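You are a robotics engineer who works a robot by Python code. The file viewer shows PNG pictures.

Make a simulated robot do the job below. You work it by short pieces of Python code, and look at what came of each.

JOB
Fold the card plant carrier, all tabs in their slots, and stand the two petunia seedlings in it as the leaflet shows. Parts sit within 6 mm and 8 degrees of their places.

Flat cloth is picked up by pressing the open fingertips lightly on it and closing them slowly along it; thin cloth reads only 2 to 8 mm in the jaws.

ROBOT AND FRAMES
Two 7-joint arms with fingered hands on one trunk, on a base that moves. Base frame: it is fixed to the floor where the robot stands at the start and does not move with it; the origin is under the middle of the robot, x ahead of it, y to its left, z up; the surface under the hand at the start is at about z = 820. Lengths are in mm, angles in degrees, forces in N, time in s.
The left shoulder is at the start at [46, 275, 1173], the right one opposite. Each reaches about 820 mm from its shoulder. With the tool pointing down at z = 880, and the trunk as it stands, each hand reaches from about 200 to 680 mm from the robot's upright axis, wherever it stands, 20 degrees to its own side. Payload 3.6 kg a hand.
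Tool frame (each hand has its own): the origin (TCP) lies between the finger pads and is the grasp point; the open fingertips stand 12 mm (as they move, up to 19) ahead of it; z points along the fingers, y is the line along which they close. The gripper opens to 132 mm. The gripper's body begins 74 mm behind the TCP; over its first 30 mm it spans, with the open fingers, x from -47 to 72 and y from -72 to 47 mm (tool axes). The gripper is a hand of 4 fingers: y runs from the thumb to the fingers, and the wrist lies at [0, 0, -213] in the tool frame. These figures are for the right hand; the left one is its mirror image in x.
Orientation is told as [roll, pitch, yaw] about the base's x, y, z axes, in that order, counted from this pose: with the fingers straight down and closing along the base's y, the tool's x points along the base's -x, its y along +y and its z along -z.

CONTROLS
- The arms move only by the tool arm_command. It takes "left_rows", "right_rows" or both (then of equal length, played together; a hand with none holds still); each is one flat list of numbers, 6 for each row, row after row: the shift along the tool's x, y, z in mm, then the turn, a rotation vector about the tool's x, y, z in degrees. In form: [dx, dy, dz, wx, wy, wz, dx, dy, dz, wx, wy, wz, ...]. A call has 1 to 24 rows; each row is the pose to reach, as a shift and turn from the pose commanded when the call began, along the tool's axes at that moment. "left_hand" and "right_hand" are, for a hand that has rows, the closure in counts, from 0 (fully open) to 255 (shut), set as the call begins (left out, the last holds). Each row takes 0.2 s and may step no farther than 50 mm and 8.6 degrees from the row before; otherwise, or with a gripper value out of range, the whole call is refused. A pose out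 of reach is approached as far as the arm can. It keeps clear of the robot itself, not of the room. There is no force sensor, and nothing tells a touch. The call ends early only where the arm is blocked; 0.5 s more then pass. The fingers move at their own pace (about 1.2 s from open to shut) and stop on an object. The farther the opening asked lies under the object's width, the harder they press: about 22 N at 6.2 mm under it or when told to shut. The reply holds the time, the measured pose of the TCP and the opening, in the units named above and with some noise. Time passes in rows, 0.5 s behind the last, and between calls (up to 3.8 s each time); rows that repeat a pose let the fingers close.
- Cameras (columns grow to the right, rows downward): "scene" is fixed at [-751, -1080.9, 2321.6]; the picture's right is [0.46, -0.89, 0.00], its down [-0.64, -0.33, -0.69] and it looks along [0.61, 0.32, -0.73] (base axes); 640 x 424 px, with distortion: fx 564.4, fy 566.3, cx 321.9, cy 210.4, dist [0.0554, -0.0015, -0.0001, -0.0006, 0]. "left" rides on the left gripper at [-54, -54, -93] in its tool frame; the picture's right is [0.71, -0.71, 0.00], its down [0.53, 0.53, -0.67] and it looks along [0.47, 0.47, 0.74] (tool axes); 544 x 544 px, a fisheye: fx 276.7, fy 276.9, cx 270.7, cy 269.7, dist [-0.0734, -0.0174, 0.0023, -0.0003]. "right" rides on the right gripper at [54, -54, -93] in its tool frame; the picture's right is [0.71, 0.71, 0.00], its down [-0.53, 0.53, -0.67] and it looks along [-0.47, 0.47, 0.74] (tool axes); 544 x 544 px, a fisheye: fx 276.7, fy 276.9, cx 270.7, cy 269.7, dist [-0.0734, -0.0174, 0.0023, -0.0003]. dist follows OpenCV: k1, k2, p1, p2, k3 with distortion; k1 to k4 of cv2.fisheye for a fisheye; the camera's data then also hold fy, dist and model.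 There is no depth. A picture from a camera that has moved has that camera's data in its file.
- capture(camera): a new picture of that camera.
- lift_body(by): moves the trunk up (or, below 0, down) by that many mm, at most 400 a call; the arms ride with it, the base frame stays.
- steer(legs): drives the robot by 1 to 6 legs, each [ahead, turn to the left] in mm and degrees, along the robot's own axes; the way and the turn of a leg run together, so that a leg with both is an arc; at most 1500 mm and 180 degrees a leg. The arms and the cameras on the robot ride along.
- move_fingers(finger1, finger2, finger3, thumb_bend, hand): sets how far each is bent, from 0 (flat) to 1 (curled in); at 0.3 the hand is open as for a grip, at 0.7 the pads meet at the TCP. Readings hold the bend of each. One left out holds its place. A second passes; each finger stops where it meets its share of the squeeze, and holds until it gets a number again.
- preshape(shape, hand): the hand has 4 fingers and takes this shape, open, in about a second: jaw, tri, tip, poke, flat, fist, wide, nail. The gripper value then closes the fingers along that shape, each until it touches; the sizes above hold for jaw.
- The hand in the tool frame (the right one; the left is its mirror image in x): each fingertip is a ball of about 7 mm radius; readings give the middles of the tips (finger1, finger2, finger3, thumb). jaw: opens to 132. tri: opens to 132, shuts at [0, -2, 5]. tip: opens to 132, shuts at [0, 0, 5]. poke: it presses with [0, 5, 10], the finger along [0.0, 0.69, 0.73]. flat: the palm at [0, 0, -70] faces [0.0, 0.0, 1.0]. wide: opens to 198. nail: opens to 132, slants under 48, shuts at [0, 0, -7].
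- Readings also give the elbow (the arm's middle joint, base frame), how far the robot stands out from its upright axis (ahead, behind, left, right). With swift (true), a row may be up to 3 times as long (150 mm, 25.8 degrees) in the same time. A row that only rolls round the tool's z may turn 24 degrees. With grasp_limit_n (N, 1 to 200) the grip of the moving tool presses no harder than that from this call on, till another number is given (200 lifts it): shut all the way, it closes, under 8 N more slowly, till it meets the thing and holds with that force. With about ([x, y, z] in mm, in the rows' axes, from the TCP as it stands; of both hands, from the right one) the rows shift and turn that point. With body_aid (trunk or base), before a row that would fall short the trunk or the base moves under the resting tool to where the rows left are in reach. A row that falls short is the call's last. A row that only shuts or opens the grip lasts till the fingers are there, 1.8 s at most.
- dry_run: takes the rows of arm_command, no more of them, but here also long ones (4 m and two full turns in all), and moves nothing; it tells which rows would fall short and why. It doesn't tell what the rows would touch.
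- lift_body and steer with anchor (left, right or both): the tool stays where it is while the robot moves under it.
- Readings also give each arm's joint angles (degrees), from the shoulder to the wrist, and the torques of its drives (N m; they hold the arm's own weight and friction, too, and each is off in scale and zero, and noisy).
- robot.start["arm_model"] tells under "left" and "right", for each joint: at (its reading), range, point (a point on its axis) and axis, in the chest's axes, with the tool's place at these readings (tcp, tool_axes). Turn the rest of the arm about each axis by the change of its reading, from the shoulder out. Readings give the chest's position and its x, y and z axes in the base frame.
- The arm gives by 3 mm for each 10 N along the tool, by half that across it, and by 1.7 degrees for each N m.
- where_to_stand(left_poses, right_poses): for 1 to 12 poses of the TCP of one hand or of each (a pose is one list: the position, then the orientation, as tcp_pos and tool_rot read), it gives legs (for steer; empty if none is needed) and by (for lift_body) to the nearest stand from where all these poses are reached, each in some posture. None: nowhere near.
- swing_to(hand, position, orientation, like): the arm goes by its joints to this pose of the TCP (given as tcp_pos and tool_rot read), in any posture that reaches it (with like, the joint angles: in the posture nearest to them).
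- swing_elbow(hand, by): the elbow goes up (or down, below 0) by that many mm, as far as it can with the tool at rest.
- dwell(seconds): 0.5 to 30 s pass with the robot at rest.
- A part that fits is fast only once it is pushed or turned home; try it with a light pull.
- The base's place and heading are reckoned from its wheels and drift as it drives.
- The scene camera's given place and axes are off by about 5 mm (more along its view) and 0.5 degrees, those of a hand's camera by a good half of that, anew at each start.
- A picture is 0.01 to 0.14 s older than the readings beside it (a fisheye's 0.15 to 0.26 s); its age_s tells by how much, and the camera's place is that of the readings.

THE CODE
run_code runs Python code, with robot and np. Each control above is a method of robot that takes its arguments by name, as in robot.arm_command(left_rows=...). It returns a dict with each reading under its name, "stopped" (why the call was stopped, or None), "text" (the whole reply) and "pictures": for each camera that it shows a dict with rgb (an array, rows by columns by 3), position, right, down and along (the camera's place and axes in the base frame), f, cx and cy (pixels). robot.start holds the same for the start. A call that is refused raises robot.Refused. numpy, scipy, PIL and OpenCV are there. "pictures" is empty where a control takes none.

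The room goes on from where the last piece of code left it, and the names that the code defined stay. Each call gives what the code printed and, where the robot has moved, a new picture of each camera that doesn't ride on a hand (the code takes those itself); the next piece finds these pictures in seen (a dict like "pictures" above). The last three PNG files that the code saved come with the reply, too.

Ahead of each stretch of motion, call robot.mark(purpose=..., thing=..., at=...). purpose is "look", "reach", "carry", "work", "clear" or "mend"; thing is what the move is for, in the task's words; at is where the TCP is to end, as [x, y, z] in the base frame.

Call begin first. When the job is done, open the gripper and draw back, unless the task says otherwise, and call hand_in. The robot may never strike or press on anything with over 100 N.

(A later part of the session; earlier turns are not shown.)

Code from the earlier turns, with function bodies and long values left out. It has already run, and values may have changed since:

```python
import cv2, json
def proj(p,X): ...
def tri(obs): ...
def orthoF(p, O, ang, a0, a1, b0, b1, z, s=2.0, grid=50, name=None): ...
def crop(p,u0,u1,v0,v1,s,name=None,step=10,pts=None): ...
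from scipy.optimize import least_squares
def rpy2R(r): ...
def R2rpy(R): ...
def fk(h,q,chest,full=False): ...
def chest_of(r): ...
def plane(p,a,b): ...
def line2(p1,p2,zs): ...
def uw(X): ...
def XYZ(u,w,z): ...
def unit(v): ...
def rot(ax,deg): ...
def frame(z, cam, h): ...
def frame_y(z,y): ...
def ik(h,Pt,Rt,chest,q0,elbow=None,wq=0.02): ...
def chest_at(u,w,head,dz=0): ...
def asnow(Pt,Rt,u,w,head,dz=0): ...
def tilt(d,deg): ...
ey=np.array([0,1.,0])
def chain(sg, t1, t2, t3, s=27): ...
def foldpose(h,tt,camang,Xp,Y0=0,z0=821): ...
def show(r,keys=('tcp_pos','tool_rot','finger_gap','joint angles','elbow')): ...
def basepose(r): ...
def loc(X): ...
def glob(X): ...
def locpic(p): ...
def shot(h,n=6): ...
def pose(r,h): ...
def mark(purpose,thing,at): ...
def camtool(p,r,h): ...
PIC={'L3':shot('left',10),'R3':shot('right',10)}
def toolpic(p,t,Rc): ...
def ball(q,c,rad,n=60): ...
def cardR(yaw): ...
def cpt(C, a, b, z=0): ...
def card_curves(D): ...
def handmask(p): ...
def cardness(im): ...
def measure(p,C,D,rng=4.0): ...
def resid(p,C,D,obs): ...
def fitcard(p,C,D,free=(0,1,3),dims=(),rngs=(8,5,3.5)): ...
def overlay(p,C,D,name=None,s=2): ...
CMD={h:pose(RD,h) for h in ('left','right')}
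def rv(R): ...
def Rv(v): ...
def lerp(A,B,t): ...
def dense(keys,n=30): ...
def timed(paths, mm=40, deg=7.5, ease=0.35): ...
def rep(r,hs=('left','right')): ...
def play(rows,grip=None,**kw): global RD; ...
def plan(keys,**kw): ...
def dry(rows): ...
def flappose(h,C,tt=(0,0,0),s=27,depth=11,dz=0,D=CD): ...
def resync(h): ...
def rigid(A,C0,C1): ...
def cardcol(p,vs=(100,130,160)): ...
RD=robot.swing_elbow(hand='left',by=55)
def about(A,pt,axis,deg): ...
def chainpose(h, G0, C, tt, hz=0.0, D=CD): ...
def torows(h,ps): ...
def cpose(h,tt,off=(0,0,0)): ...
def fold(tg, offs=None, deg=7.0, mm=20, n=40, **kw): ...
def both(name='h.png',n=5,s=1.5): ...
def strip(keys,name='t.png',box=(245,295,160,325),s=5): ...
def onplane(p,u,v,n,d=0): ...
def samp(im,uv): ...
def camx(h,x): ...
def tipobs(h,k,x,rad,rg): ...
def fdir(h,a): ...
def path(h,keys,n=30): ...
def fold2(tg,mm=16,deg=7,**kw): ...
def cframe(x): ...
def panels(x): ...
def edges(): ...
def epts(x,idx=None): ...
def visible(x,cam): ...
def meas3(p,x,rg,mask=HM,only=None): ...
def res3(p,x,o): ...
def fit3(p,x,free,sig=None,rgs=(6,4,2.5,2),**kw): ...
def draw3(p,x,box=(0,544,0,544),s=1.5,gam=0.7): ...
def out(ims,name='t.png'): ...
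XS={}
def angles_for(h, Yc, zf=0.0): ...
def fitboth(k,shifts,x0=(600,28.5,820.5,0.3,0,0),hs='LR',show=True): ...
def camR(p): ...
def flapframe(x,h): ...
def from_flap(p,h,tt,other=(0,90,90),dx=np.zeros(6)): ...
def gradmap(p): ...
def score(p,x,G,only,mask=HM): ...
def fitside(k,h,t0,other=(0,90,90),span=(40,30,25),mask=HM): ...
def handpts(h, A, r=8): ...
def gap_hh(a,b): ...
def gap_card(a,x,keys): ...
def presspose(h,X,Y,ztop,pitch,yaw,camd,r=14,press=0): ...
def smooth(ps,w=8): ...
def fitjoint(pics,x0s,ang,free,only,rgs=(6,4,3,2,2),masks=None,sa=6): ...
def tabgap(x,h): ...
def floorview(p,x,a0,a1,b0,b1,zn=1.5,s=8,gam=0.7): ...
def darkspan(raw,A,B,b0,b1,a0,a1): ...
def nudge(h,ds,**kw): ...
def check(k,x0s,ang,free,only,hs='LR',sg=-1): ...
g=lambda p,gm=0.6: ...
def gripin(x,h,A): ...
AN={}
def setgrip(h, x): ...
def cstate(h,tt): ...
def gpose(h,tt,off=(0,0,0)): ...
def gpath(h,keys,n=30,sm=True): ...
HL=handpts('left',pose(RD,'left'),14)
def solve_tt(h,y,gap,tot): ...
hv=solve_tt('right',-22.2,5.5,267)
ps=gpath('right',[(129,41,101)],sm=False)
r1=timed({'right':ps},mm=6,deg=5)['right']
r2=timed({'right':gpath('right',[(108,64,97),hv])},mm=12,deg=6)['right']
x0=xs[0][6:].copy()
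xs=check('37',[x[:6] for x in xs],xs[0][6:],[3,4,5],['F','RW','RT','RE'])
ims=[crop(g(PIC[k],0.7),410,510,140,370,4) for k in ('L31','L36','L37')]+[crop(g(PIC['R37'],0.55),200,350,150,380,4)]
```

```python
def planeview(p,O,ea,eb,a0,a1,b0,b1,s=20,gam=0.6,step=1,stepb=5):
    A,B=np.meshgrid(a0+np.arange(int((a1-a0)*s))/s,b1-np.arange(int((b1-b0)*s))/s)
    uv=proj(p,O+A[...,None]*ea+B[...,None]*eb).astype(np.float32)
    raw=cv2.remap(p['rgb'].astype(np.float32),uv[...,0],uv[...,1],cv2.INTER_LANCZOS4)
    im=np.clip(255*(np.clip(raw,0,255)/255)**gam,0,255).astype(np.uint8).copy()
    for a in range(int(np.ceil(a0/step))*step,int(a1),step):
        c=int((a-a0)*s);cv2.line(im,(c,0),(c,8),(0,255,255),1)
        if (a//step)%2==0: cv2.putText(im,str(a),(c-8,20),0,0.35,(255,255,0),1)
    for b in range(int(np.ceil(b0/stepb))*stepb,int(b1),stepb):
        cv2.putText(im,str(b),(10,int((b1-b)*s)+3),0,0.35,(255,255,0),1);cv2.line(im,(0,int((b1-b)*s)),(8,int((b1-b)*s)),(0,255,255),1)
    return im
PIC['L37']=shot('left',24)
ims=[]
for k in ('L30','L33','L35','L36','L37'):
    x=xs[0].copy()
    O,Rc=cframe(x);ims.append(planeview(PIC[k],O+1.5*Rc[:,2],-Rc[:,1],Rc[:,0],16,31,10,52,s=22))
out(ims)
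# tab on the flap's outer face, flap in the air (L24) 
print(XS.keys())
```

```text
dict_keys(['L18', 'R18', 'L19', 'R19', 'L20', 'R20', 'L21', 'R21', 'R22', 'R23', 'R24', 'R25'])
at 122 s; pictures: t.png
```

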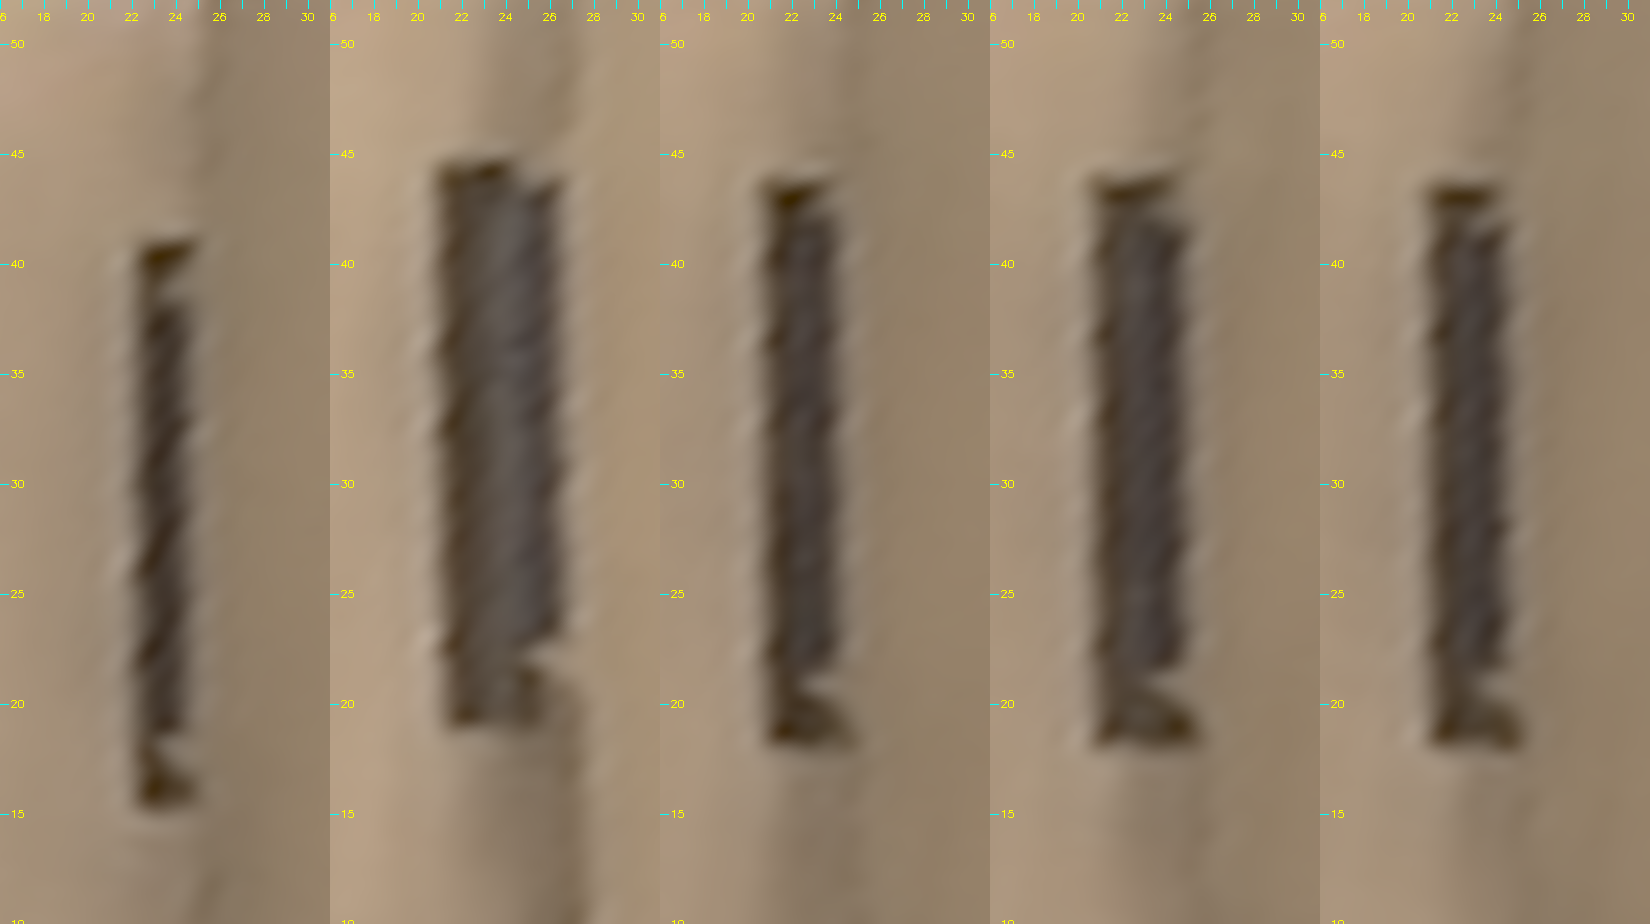

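```python
setgrip('right',xs[1])
hp=handpts('right',gpose('right',AN['right']),8);y=cstate('right',AN['right'])
print('now floor gap',gap_card(hp,y,['F']),'top',gap_card(hp,y,['RT']),np.round(tabgap(y,'R'),1))
for tot in (264,270):
  tt=solve_tt('right',-22.2,0,tot);y=cstate('right',tt);A=gpose('right',tt);c=A[0]+5*A[1][:,2]
  for pit in (0,10,15,20,25,30):
    B=about(A,c,ey,pit)
    print(tot,pit,[(r_,round(gap_card(handpts('right',B,r_),y,['F']),1),round(gap_card(handpts('right',B,r_),y,['RT']),1)) for r_ in (8,12.5)], round(gap_hh(handpts('right',B,8),HL)))
```

```text
floor [596.29  39.   818.99   2.04   0.     0.  ]
now floor gap -0.526294197422402 top 6.867862808290514 [-22.6   4.7]
264 0 [(8, np.float64(-3.6), np.float64(8.5)), (12.5, np.float64(-5.4), np.float64(6.4))] 63
264 10 [(8, np.float64(-0.7), np.float64(5.1)), (12.5, np.float64(-3.2), np.float64(3.1))] 59
264 15 [(8, np.float64(0.4), np.float64(2.8)), (12.5, np.float64(-2.1), np.float64(1.1))] 57
264 20 [(8, np.float64(1.4), np.float64(0.6)), (12.5, np.float64(-0.8), np.float64(-1.3))] 56
264 25 [(8, np.float64(2.4), np.float64(-1.4)), (12.5, np.float64(-0.1), np.float64(-3.4))] 54
264 30 [(8, np.float64(3.3), np.float64(-3.1)), (12.5, np.float64(0.7), np.float64(-4.9))] 53
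270 0 [(8, np.float64(-4.5), np.float64(7.4)), (12.5, np.float64(-6.0), np.float64(5.1))] 60
270 10 [(8, np.float64(-1.4), np.float64(3.9)), (12.5, np.float64(-4.2), np.float64(1.6))] 57
270 15 [(8, np.float64(-0.4), np.float64(1.5)), (12.5, np.float64(-2.9), np.float64(-0.3))] 55
270 20 [(8, np.float64(0.6), np.float64(-0.8)), (12.5, np.float64(-1.6), np.float64(-2.8))] 53
270 25 [(8, np.float64(1.8), np.float64(-2.9)), (12.5, np.float64(-0.9), np.float64(-5.2))] 52
270 30 [(8, np.float64(2.7), np.float64(-4.4)), (12.5, np.float64(-0.0), np.float64(-6.4))] 50
at 122 s; pictures: none, as the robot has not moved
```

```python
A=CMD['right'];c=A[0]+5*A[1][:,2]
B=about(A,c,ey,15);B=(B[0]+[0.5,0,6],B[1])
ps=[lerp(A,B,t) for t in (0.3,0.65,1.0)];ps[0]=(ps[0][0]+[0,0,3],ps[0][1]);ps[1]=(ps[1][0]+[0,0,2],ps[1][1])
dry({'right':ps})
mark('mend','right end flap',B[0])
r=play({'right':ps})
xs=check('38',[x[:6] for x in xs],xs[0][6:],[3,4,5],['F','RW','RT','RE'])
out([draw3(PIC['L38'],xs[0]),draw3(PIC['R38'],xs[1])],'h.png');print(gripin(xs[1],'right',pose(RD,'right')))
```

```text
every row is in reach
right fingertips at the last pose, as now bent (base frame): [[950.0, -142.0, 852.0], [952.0, -143.0, 842.0], [948.0, -152.0, 839.0], [946.0, -150.0, 849.0]]
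t 122.9 stopped: None
  right [542.73  14.44 847.  ] err [-0.05  0.19 -1.94] [ 0.11 -0.65 -0.04] gap 2.6 q [  68.   12.  -96.   86.  -10.  -90. -118.] elb [ 340. -248. 1019.]
      tips [[7.6, -0.3, 4.5], [0.1, 5.9, 4.9], [-9.5, 0.5, 5.5], [0.9, -5.7, 4.4]] tq [14.02, 0.59, 3.68, 1.23, -0.43, -0.45, 0.01]
[600.73  43.36 823.28   1.8   -0.01  -0.16   0.    70.    72.    85.21  92.44  91.48] 77
[596.91  44.08 821.86   2.34  -0.16   1.58   0.    70.    72.    85.21  92.44  91.48] 155
med 0.15
(np.float64(-24.833368050650172), np.float64(4.328474989836659))
L left far 22.86 18.29 20.57 | right far -21.43 -27.57 -24.5 | right near -21.86 -27.71 -24.79
R left far 23.57 19.14 21.36 | right far -20.57 -24.0 -22.29 | right near -23.86 -30.29 -27.07
(array([ 30.36, -56.02,   2.37]), array([[-0.77,  0.6 ,  0.22],
       [ 0.15, -0.16,  0.98],
       [ 0.62,  0.78,  0.04]]))
at 123 s; pictures: scene, t.png, h.png
```

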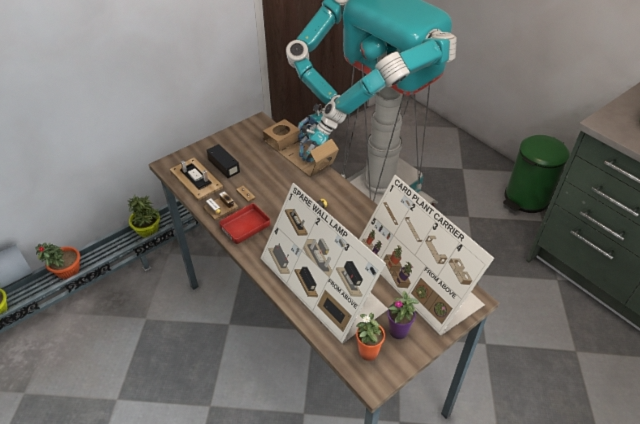

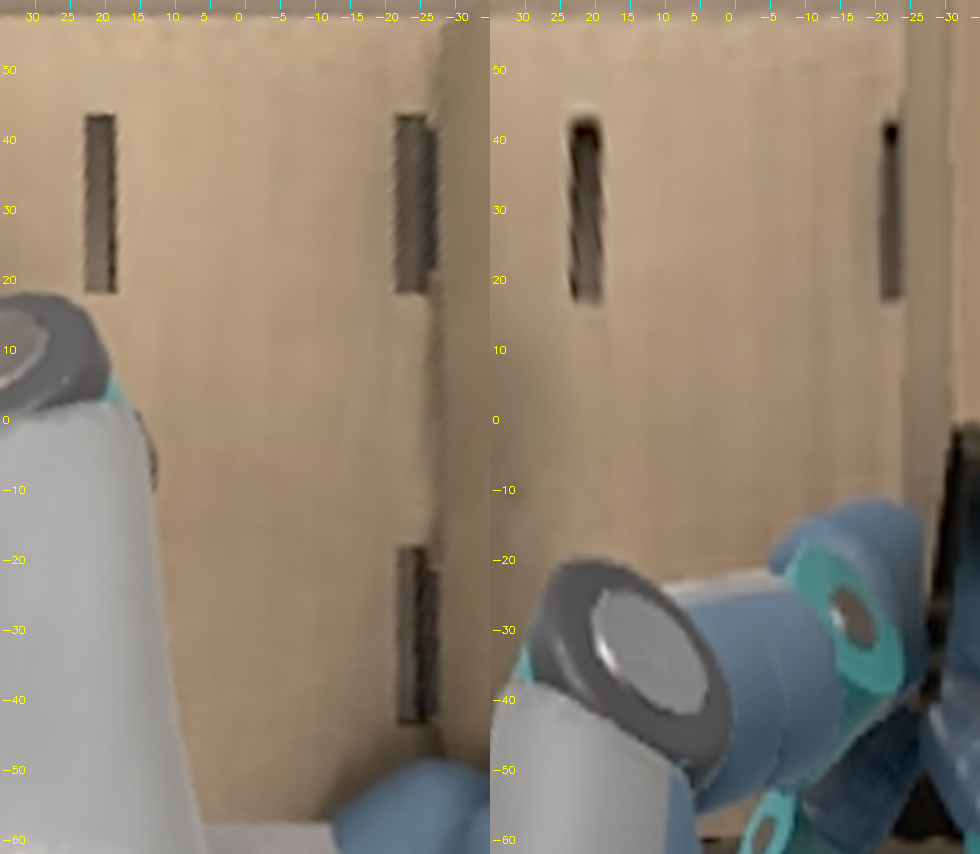

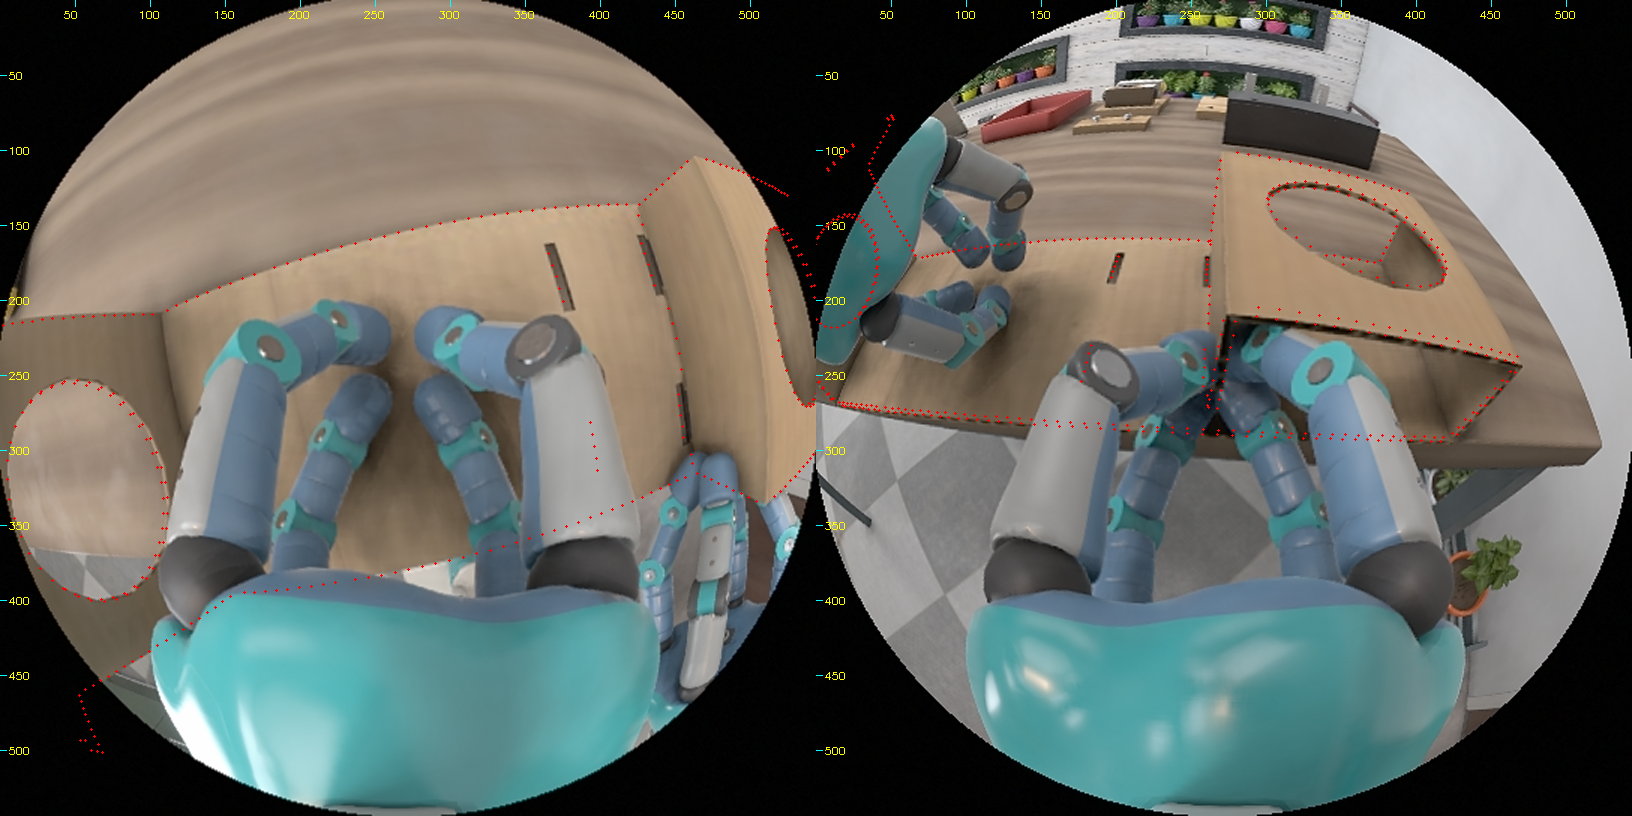

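```python
mark('work','right tabs into their slots',CMD['right'][0]+[0,4,-5])
r=nudge('right',[(0,3.8,0)])
xs=check('39',[x[:6] for x in xs],xs[0][6:],[3,4,5],['F','RW','RT','RE'])
```

```text
t 123.6 stopped: None
  right [543.13  18.38 845.6 ] err [ 0.35  0.34 -3.34] [ 0.05 -0.81 -0.09] gap 2.6 q [  68.   12.  -96.   85.  -10.  -90. -118.] elb [ 340. -246. 1019.]
      tips [[7.6, -0.3, 4.5], [0.1, 5.9, 4.9], [-9.5, 0.5, 5.5], [0.9, -5.7, 4.4]] tq [14.1, 0.48, 4.09, 1.84, -0.3, -0.14, -0.05]
[600.97  43.24 823.19   1.79  -0.33   0.04   0.    70.    72.    89.09  88.94  92.29] 88
[596.22  43.36 822.63   2.24  -0.03   0.74   0.    70.    72.    89.09  88.94  92.29] 147
med 0.14
(np.float64(-22.42151997120766), np.float64(3.827815053098039))
L left far 23.0 18.43 20.71 | right far -21.14 -23.57 -22.36 | right near -21.14 -23.86 -22.5
R left far 23.29 18.57 20.93 | right far -20.14 -25.14 -22.64 | right near -21.14 -27.43 -24.29
at 124 s; pictures: scene, t.png
```

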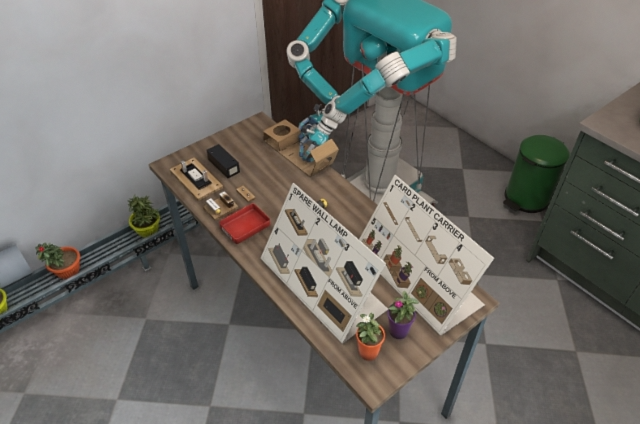

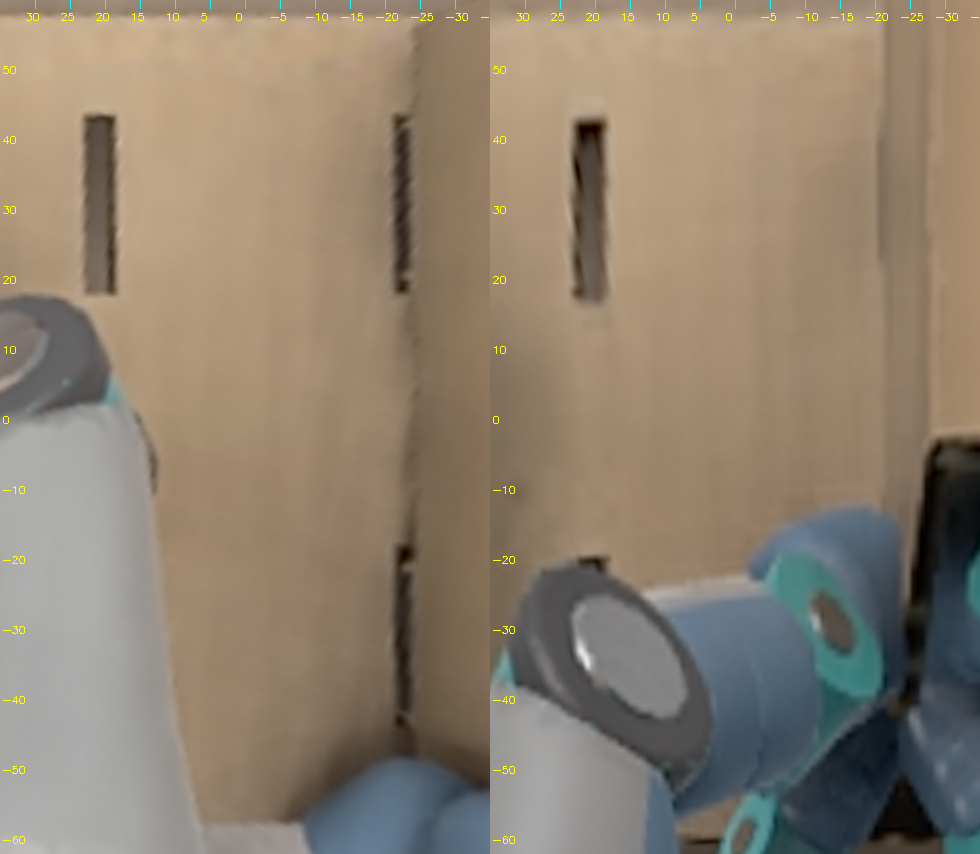

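```python
r=nudge('right',[(0,-0.7,-3),(0,-0.7,-6),(0,-0.7,-8)])
xs=check('40',[x[:6] for x in xs],xs[0][6:],[3,4,5],['F','RW','RT','RE'])
ims=[crop(g(PIC[k],0.7),410,510,140,370,4) for k in ('L31','L39','L40')]+[crop(g(PIC['R40'],0.55),200,350,150,380,4)]
out(ims,'h.png')
```

```text
t 124.7 stopped: None
  right [543.44  18.43 843.7 ] err [0.67 1.09 2.76] [ 0.24 -1.43  0.07] gap 2.8 q [  67.   11.  -96.   84.  -10.  -90. -118.] elb [ 338. -242. 1018.]
      tips [[7.6, -0.3, 4.5], [0.1, 5.9, 4.9], [-9.5, 0.5, 5.5], [0.9, -5.7, 4.4]] tq [8.04, 0.74, 1.39, 1.22, 1.41, 1.43, -0.02]
[601.19  43.35 823.02   1.9   -0.16  -0.05   0.    70.    72.    89.53  89.4   91.34] 74
[597.71  41.8  823.13   2.26  -0.19   0.76   0.    70.    72.    89.53  89.4   91.34] 146
med 0.15
(np.float64(-21.953461314350573), np.float64(2.269755155563819))
L left far 22.86 18.29 20.57 | right far -20.29 -22.29 -21.29 | right near -20.43 -22.57 -21.5
R left far 23.14 18.43 20.79 | right far -19.57 -26.71 -23.14 | right near -20.57 -27.0 -23.79
at 125 s; pictures: scene, t.png, h.png
```

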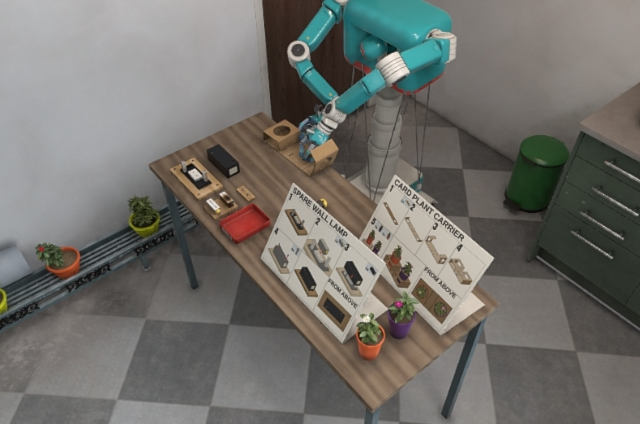

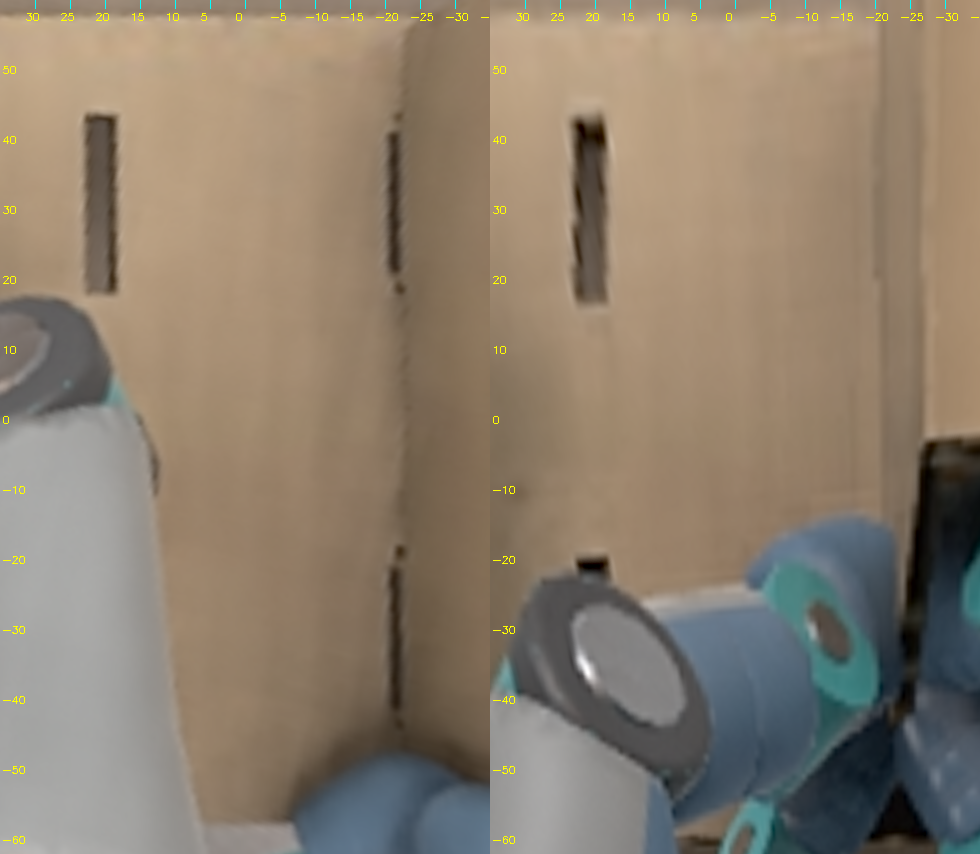

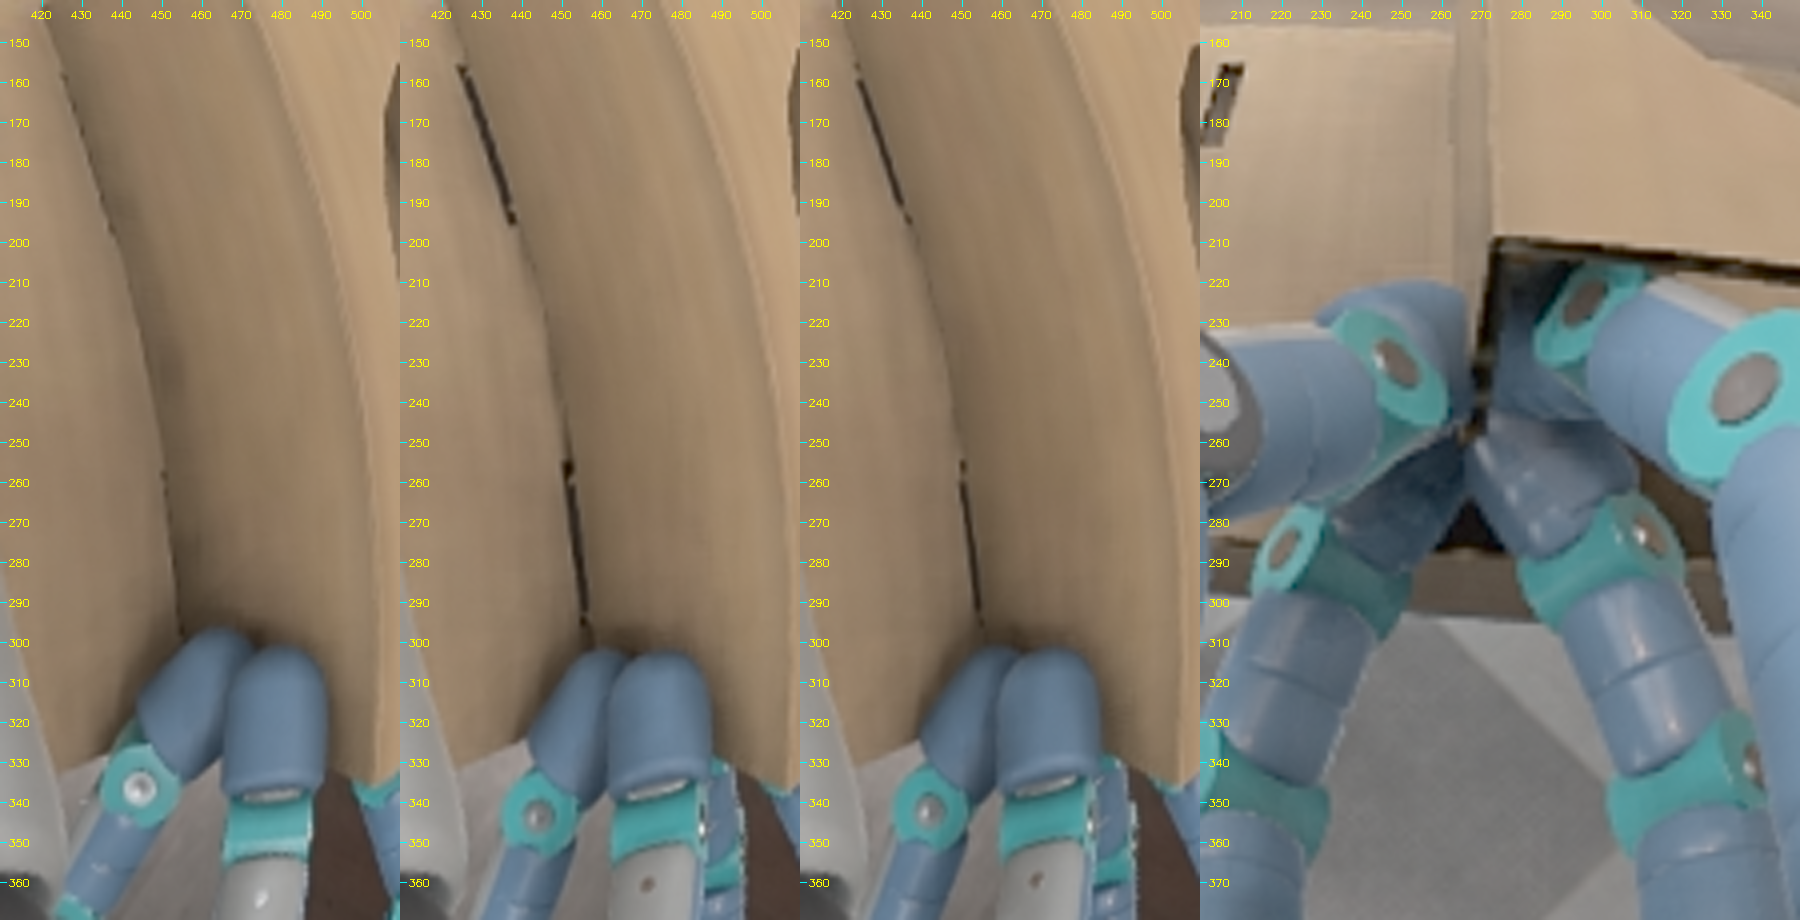

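```python
r=nudge('right',[(0,-1.0,3.5),(0,-2.6,3.5),(0,-2.8,1.5),(0,-2.8,-1)])
xs=check('41',[x[:6] for x in xs],xs[0][6:],[3,4,5],['F','RW','RT','RE'])
ims=[crop(g(PIC[k],0.7),410,510,140,370,4) for k in ('L31','L40','L41')]+[crop(g(PIC['R41'],0.55),200,350,150,380,4)]
out(ims,'h.png')
```

```text
t 126.0 stopped: None
  right [543.5  17.9 844.4] err [0.72 3.35 4.46] [ 0.22 -1.37  0.29] gap 2.9 q [  67.   12.  -96.   85.  -11.  -90. -118.] elb [ 338. -248. 1020.]
      tips [[7.6, -0.3, 4.5], [0.1, 5.9, 4.9], [-9.5, 0.5, 5.5], [0.9, -5.7, 4.4]] tq [7.02, 1.75, 1.17, 0.34, 1.6, 0.2, -0.09]
[601.1   43.28 823.01   1.95  -0.13  -0.08   0.    70.    72.    88.4   90.52  90.97] 73
[596.89  42.81 821.98   2.4   -0.11   0.74   0.    70.    72.    88.4   90.52  90.97] 147
med 0.13
(np.float64(-22.619854394904273), np.float64(2.26887130175463))
L left far 23.0 18.29 20.64 | right far -21.0 -23.0 -22.0 | right near -21.14 -23.29 -22.21
R left far 23.14 18.43 20.79 | right far -20.29 -27.29 -23.79 | right near -22.29 -27.57 -24.93
at 126 s; pictures: scene, t.png, h.png
```

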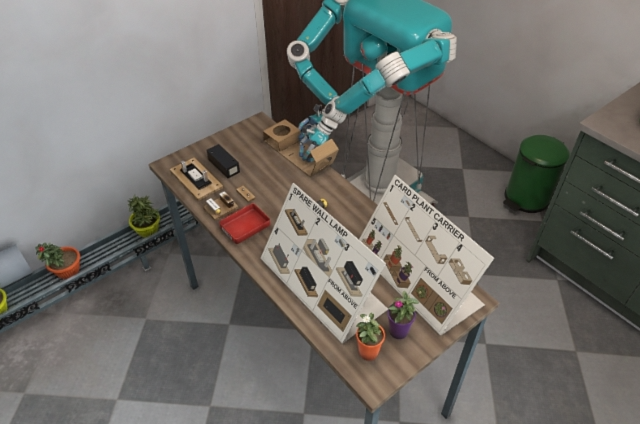

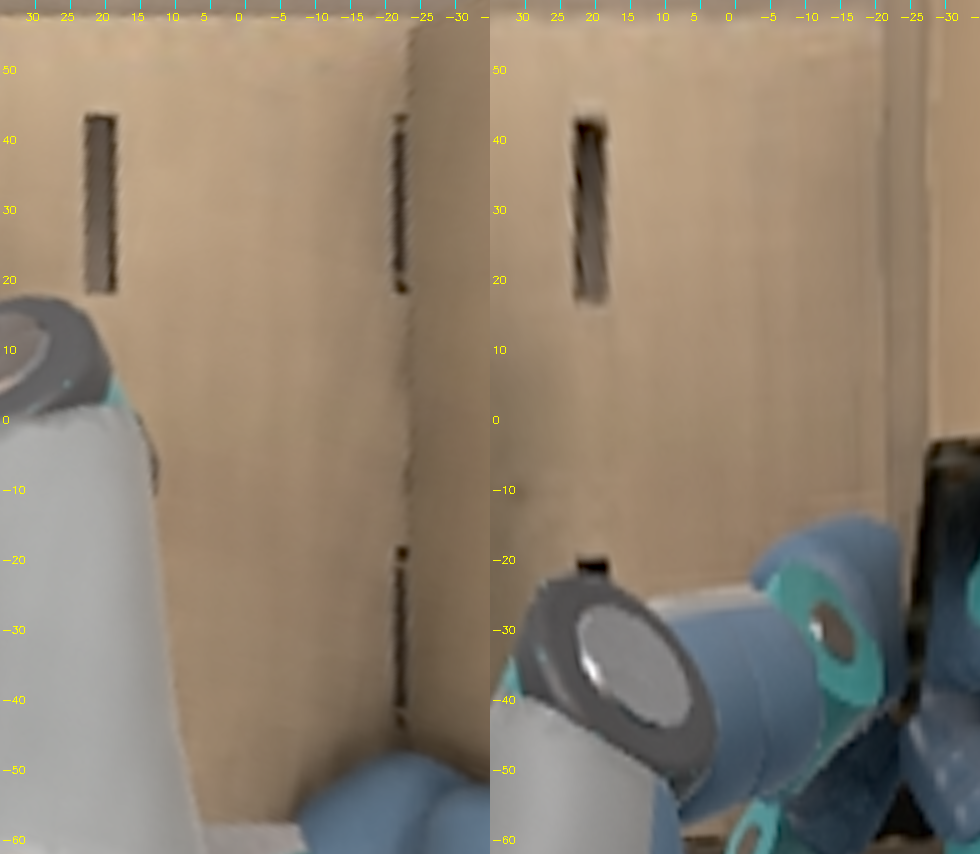

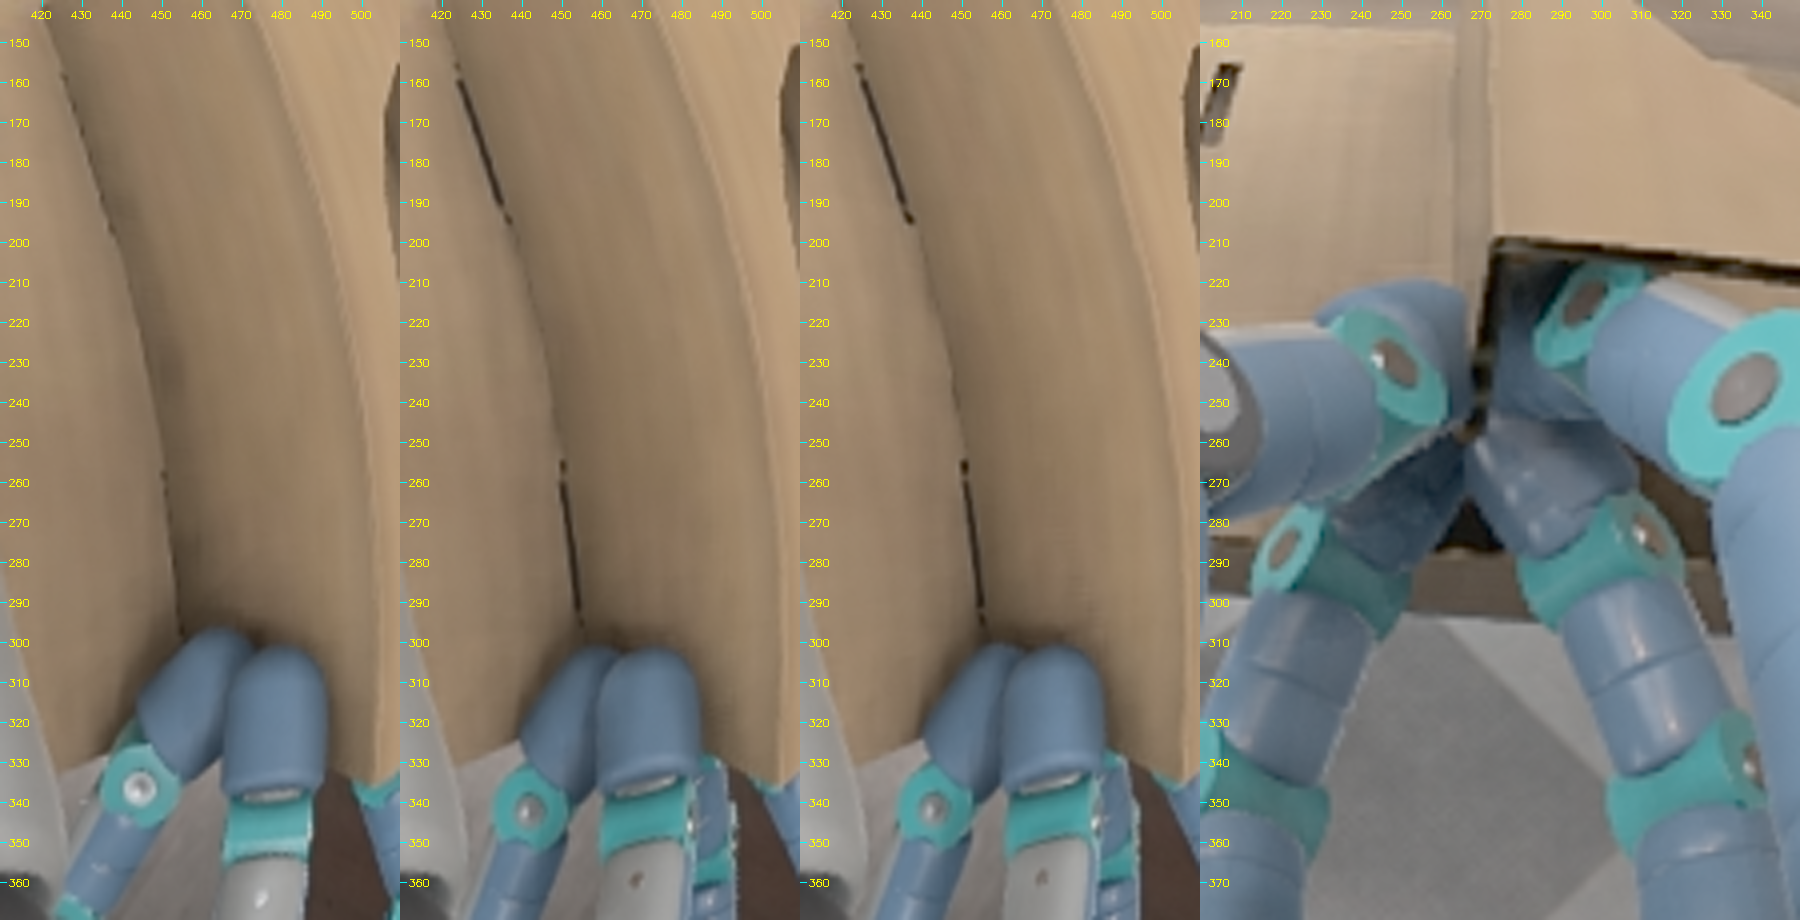

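```python
r=nudge('right',[(0,0,4),(0,0,6.3)])
xs=check('42',[x[:6] for x in xs],xs[0][6:],[3,4,5],['F','RW','RT','RE'])
ims=[]
for k in ('L30','L39','L41','L42'):
    O,Rc=cframe(xs[0]);ims.append(planeview(PIC[k],O+1.5*Rc[:,2],-Rc[:,1],Rc[:,0],16,31,10,52,s=22))
out(ims,'h.png')
```

```text
t 126.9 stopped: None
  right [544.42  14.88 844.2 ] err [ 1.64  0.33 -2.04] [ 0.11 -0.65  0.06] gap 2.8 q [  67.   12.  -96.   85.  -10.  -90. -118.] elb [ 338. -248. 1021.]
      tips [[7.6, -0.3, 4.5], [0.1, 5.9, 4.9], [-9.5, 0.5, 5.5], [0.9, -5.7, 4.4]] tq [14.32, 1.34, 4.08, 1.16, -0.33, -0.53, -0.07]
[600.03  41.99 822.9    1.95  -0.64   0.16   0.    70.    72.    86.2   93.28  90.88] 87
[598.23  42.03 822.85   1.84  -0.48   0.02   0.    70.    72.    86.2   93.28  90.88] 148
med 0.18
(np.float64(-24.917700463678088), np.float64(1.2052244129437204))
L left far 23.0 18.43 20.71 | right far -21.0 -24.0 -22.5 | right near -21.29 -24.29 -22.79
R left far 23.29 18.57 20.93 | right far -21.14 -23.14 -22.14 | right near -23.86 -29.86 -26.86
at 127 s; pictures: scene, t.png, h.png
```

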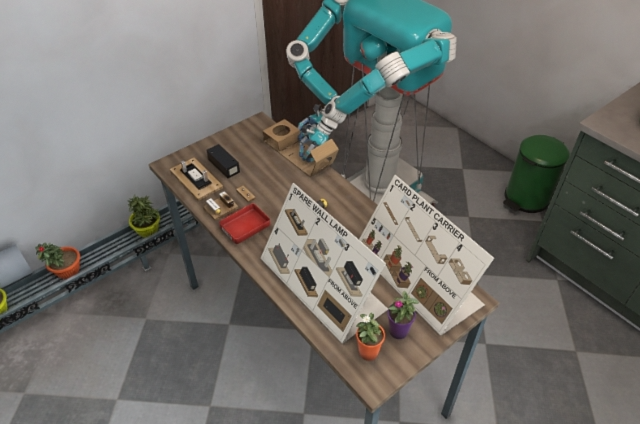

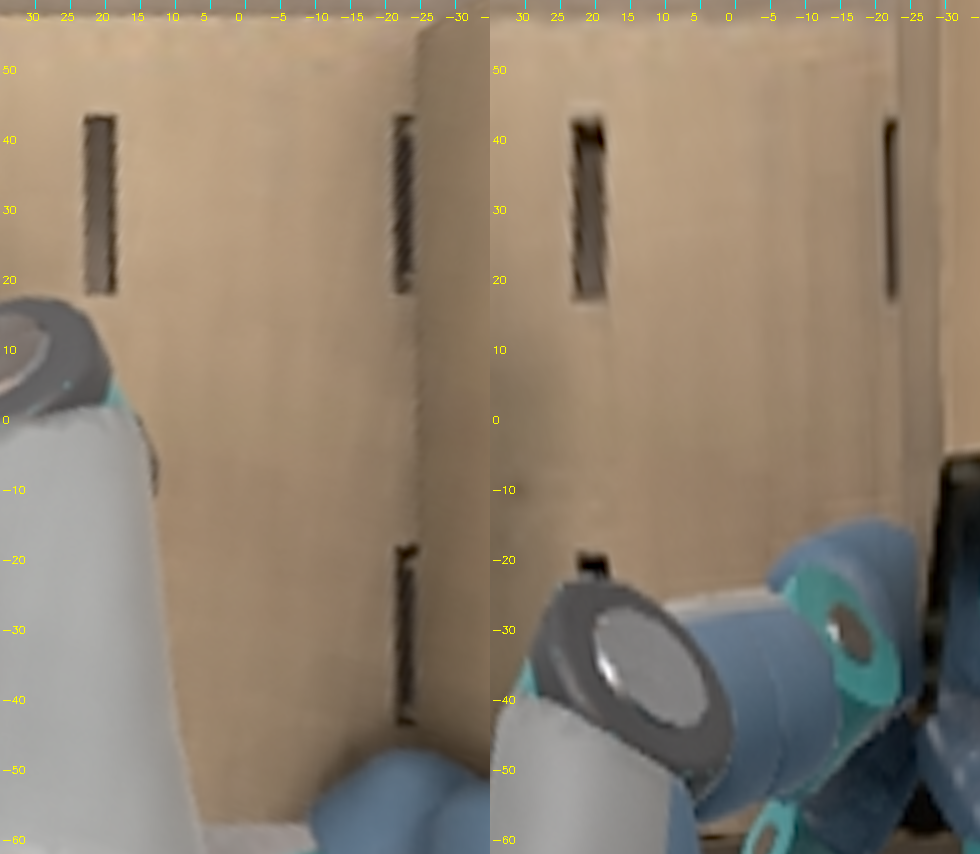

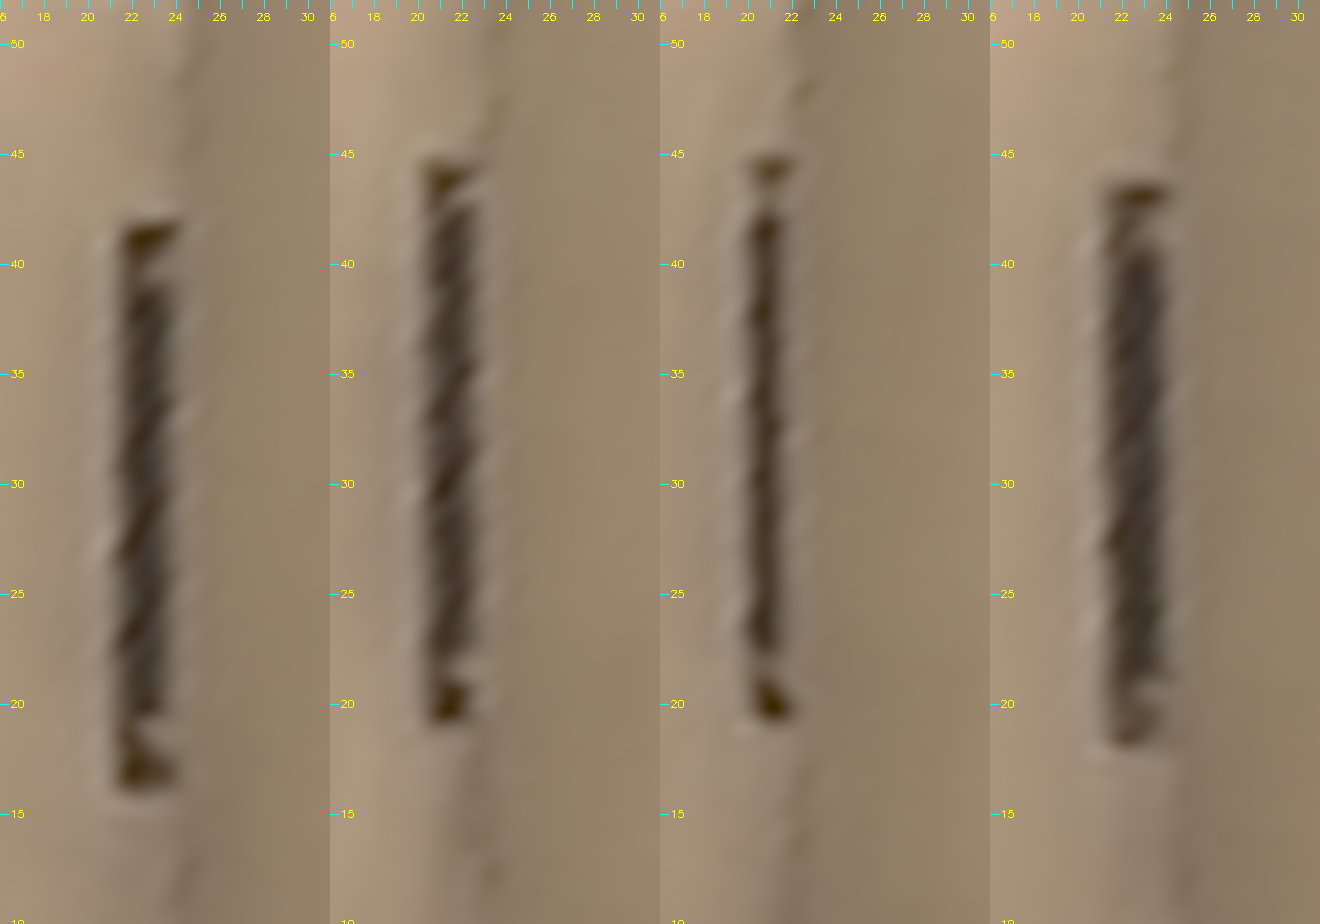

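```python
r=nudge('right',[(0,0.5,-3),(0,0.5,-6),(0,0.5,-8)])
xs=check('43',[x[:6] for x in xs],xs[0][6:],[3,4,5],['F','RW','RT','RE'])
ims=[crop(g(PIC[k],0.7),410,510,140,370,4) for k in ('L31','L42','L43')]+[crop(g(PIC['R43'],0.55),200,350,150,380,4)]
out(ims,'h.png')
```

```text
t 128.0 stopped: None
  right [543.52  14.86 842.1 ] err [ 0.75 -0.19  3.86] [-0.12 -1.27  0.07] gap 2.9 q [  67.   12.  -96.   84.  -11.  -90. -118.] elb [ 336. -246. 1016.]
      tips [[7.6, -0.3, 4.5], [0.1, 5.9, 4.9], [-9.5, 0.5, 5.5], [0.9, -5.7, 4.4]] tq [9.03, 0.04, 1.71, 1.38, 1.11, 1.29, 0.03]
[600.6   43.82 824.49   1.98  -0.16  -0.02   0.    70.    72.    87.23  93.37  91.12] 80
[596.92  41.92 823.29   2.32  -0.25   0.81   0.    70.    72.    87.23  93.37  91.12] 144
med 0.12
(np.float64(-25.165788727743397), np.float64(-0.6941356896961507))
L left far 22.86 18.29 20.57 | right far -21.14 -23.14 -22.14 | right near -21.29 -23.43 -22.36
R left far 23.14 18.43 20.79 | right far -21.29 -23.29 -22.29 | right near -25.29 -29.43 -27.36
at 128 s; pictures: scene, t.png, h.png
```

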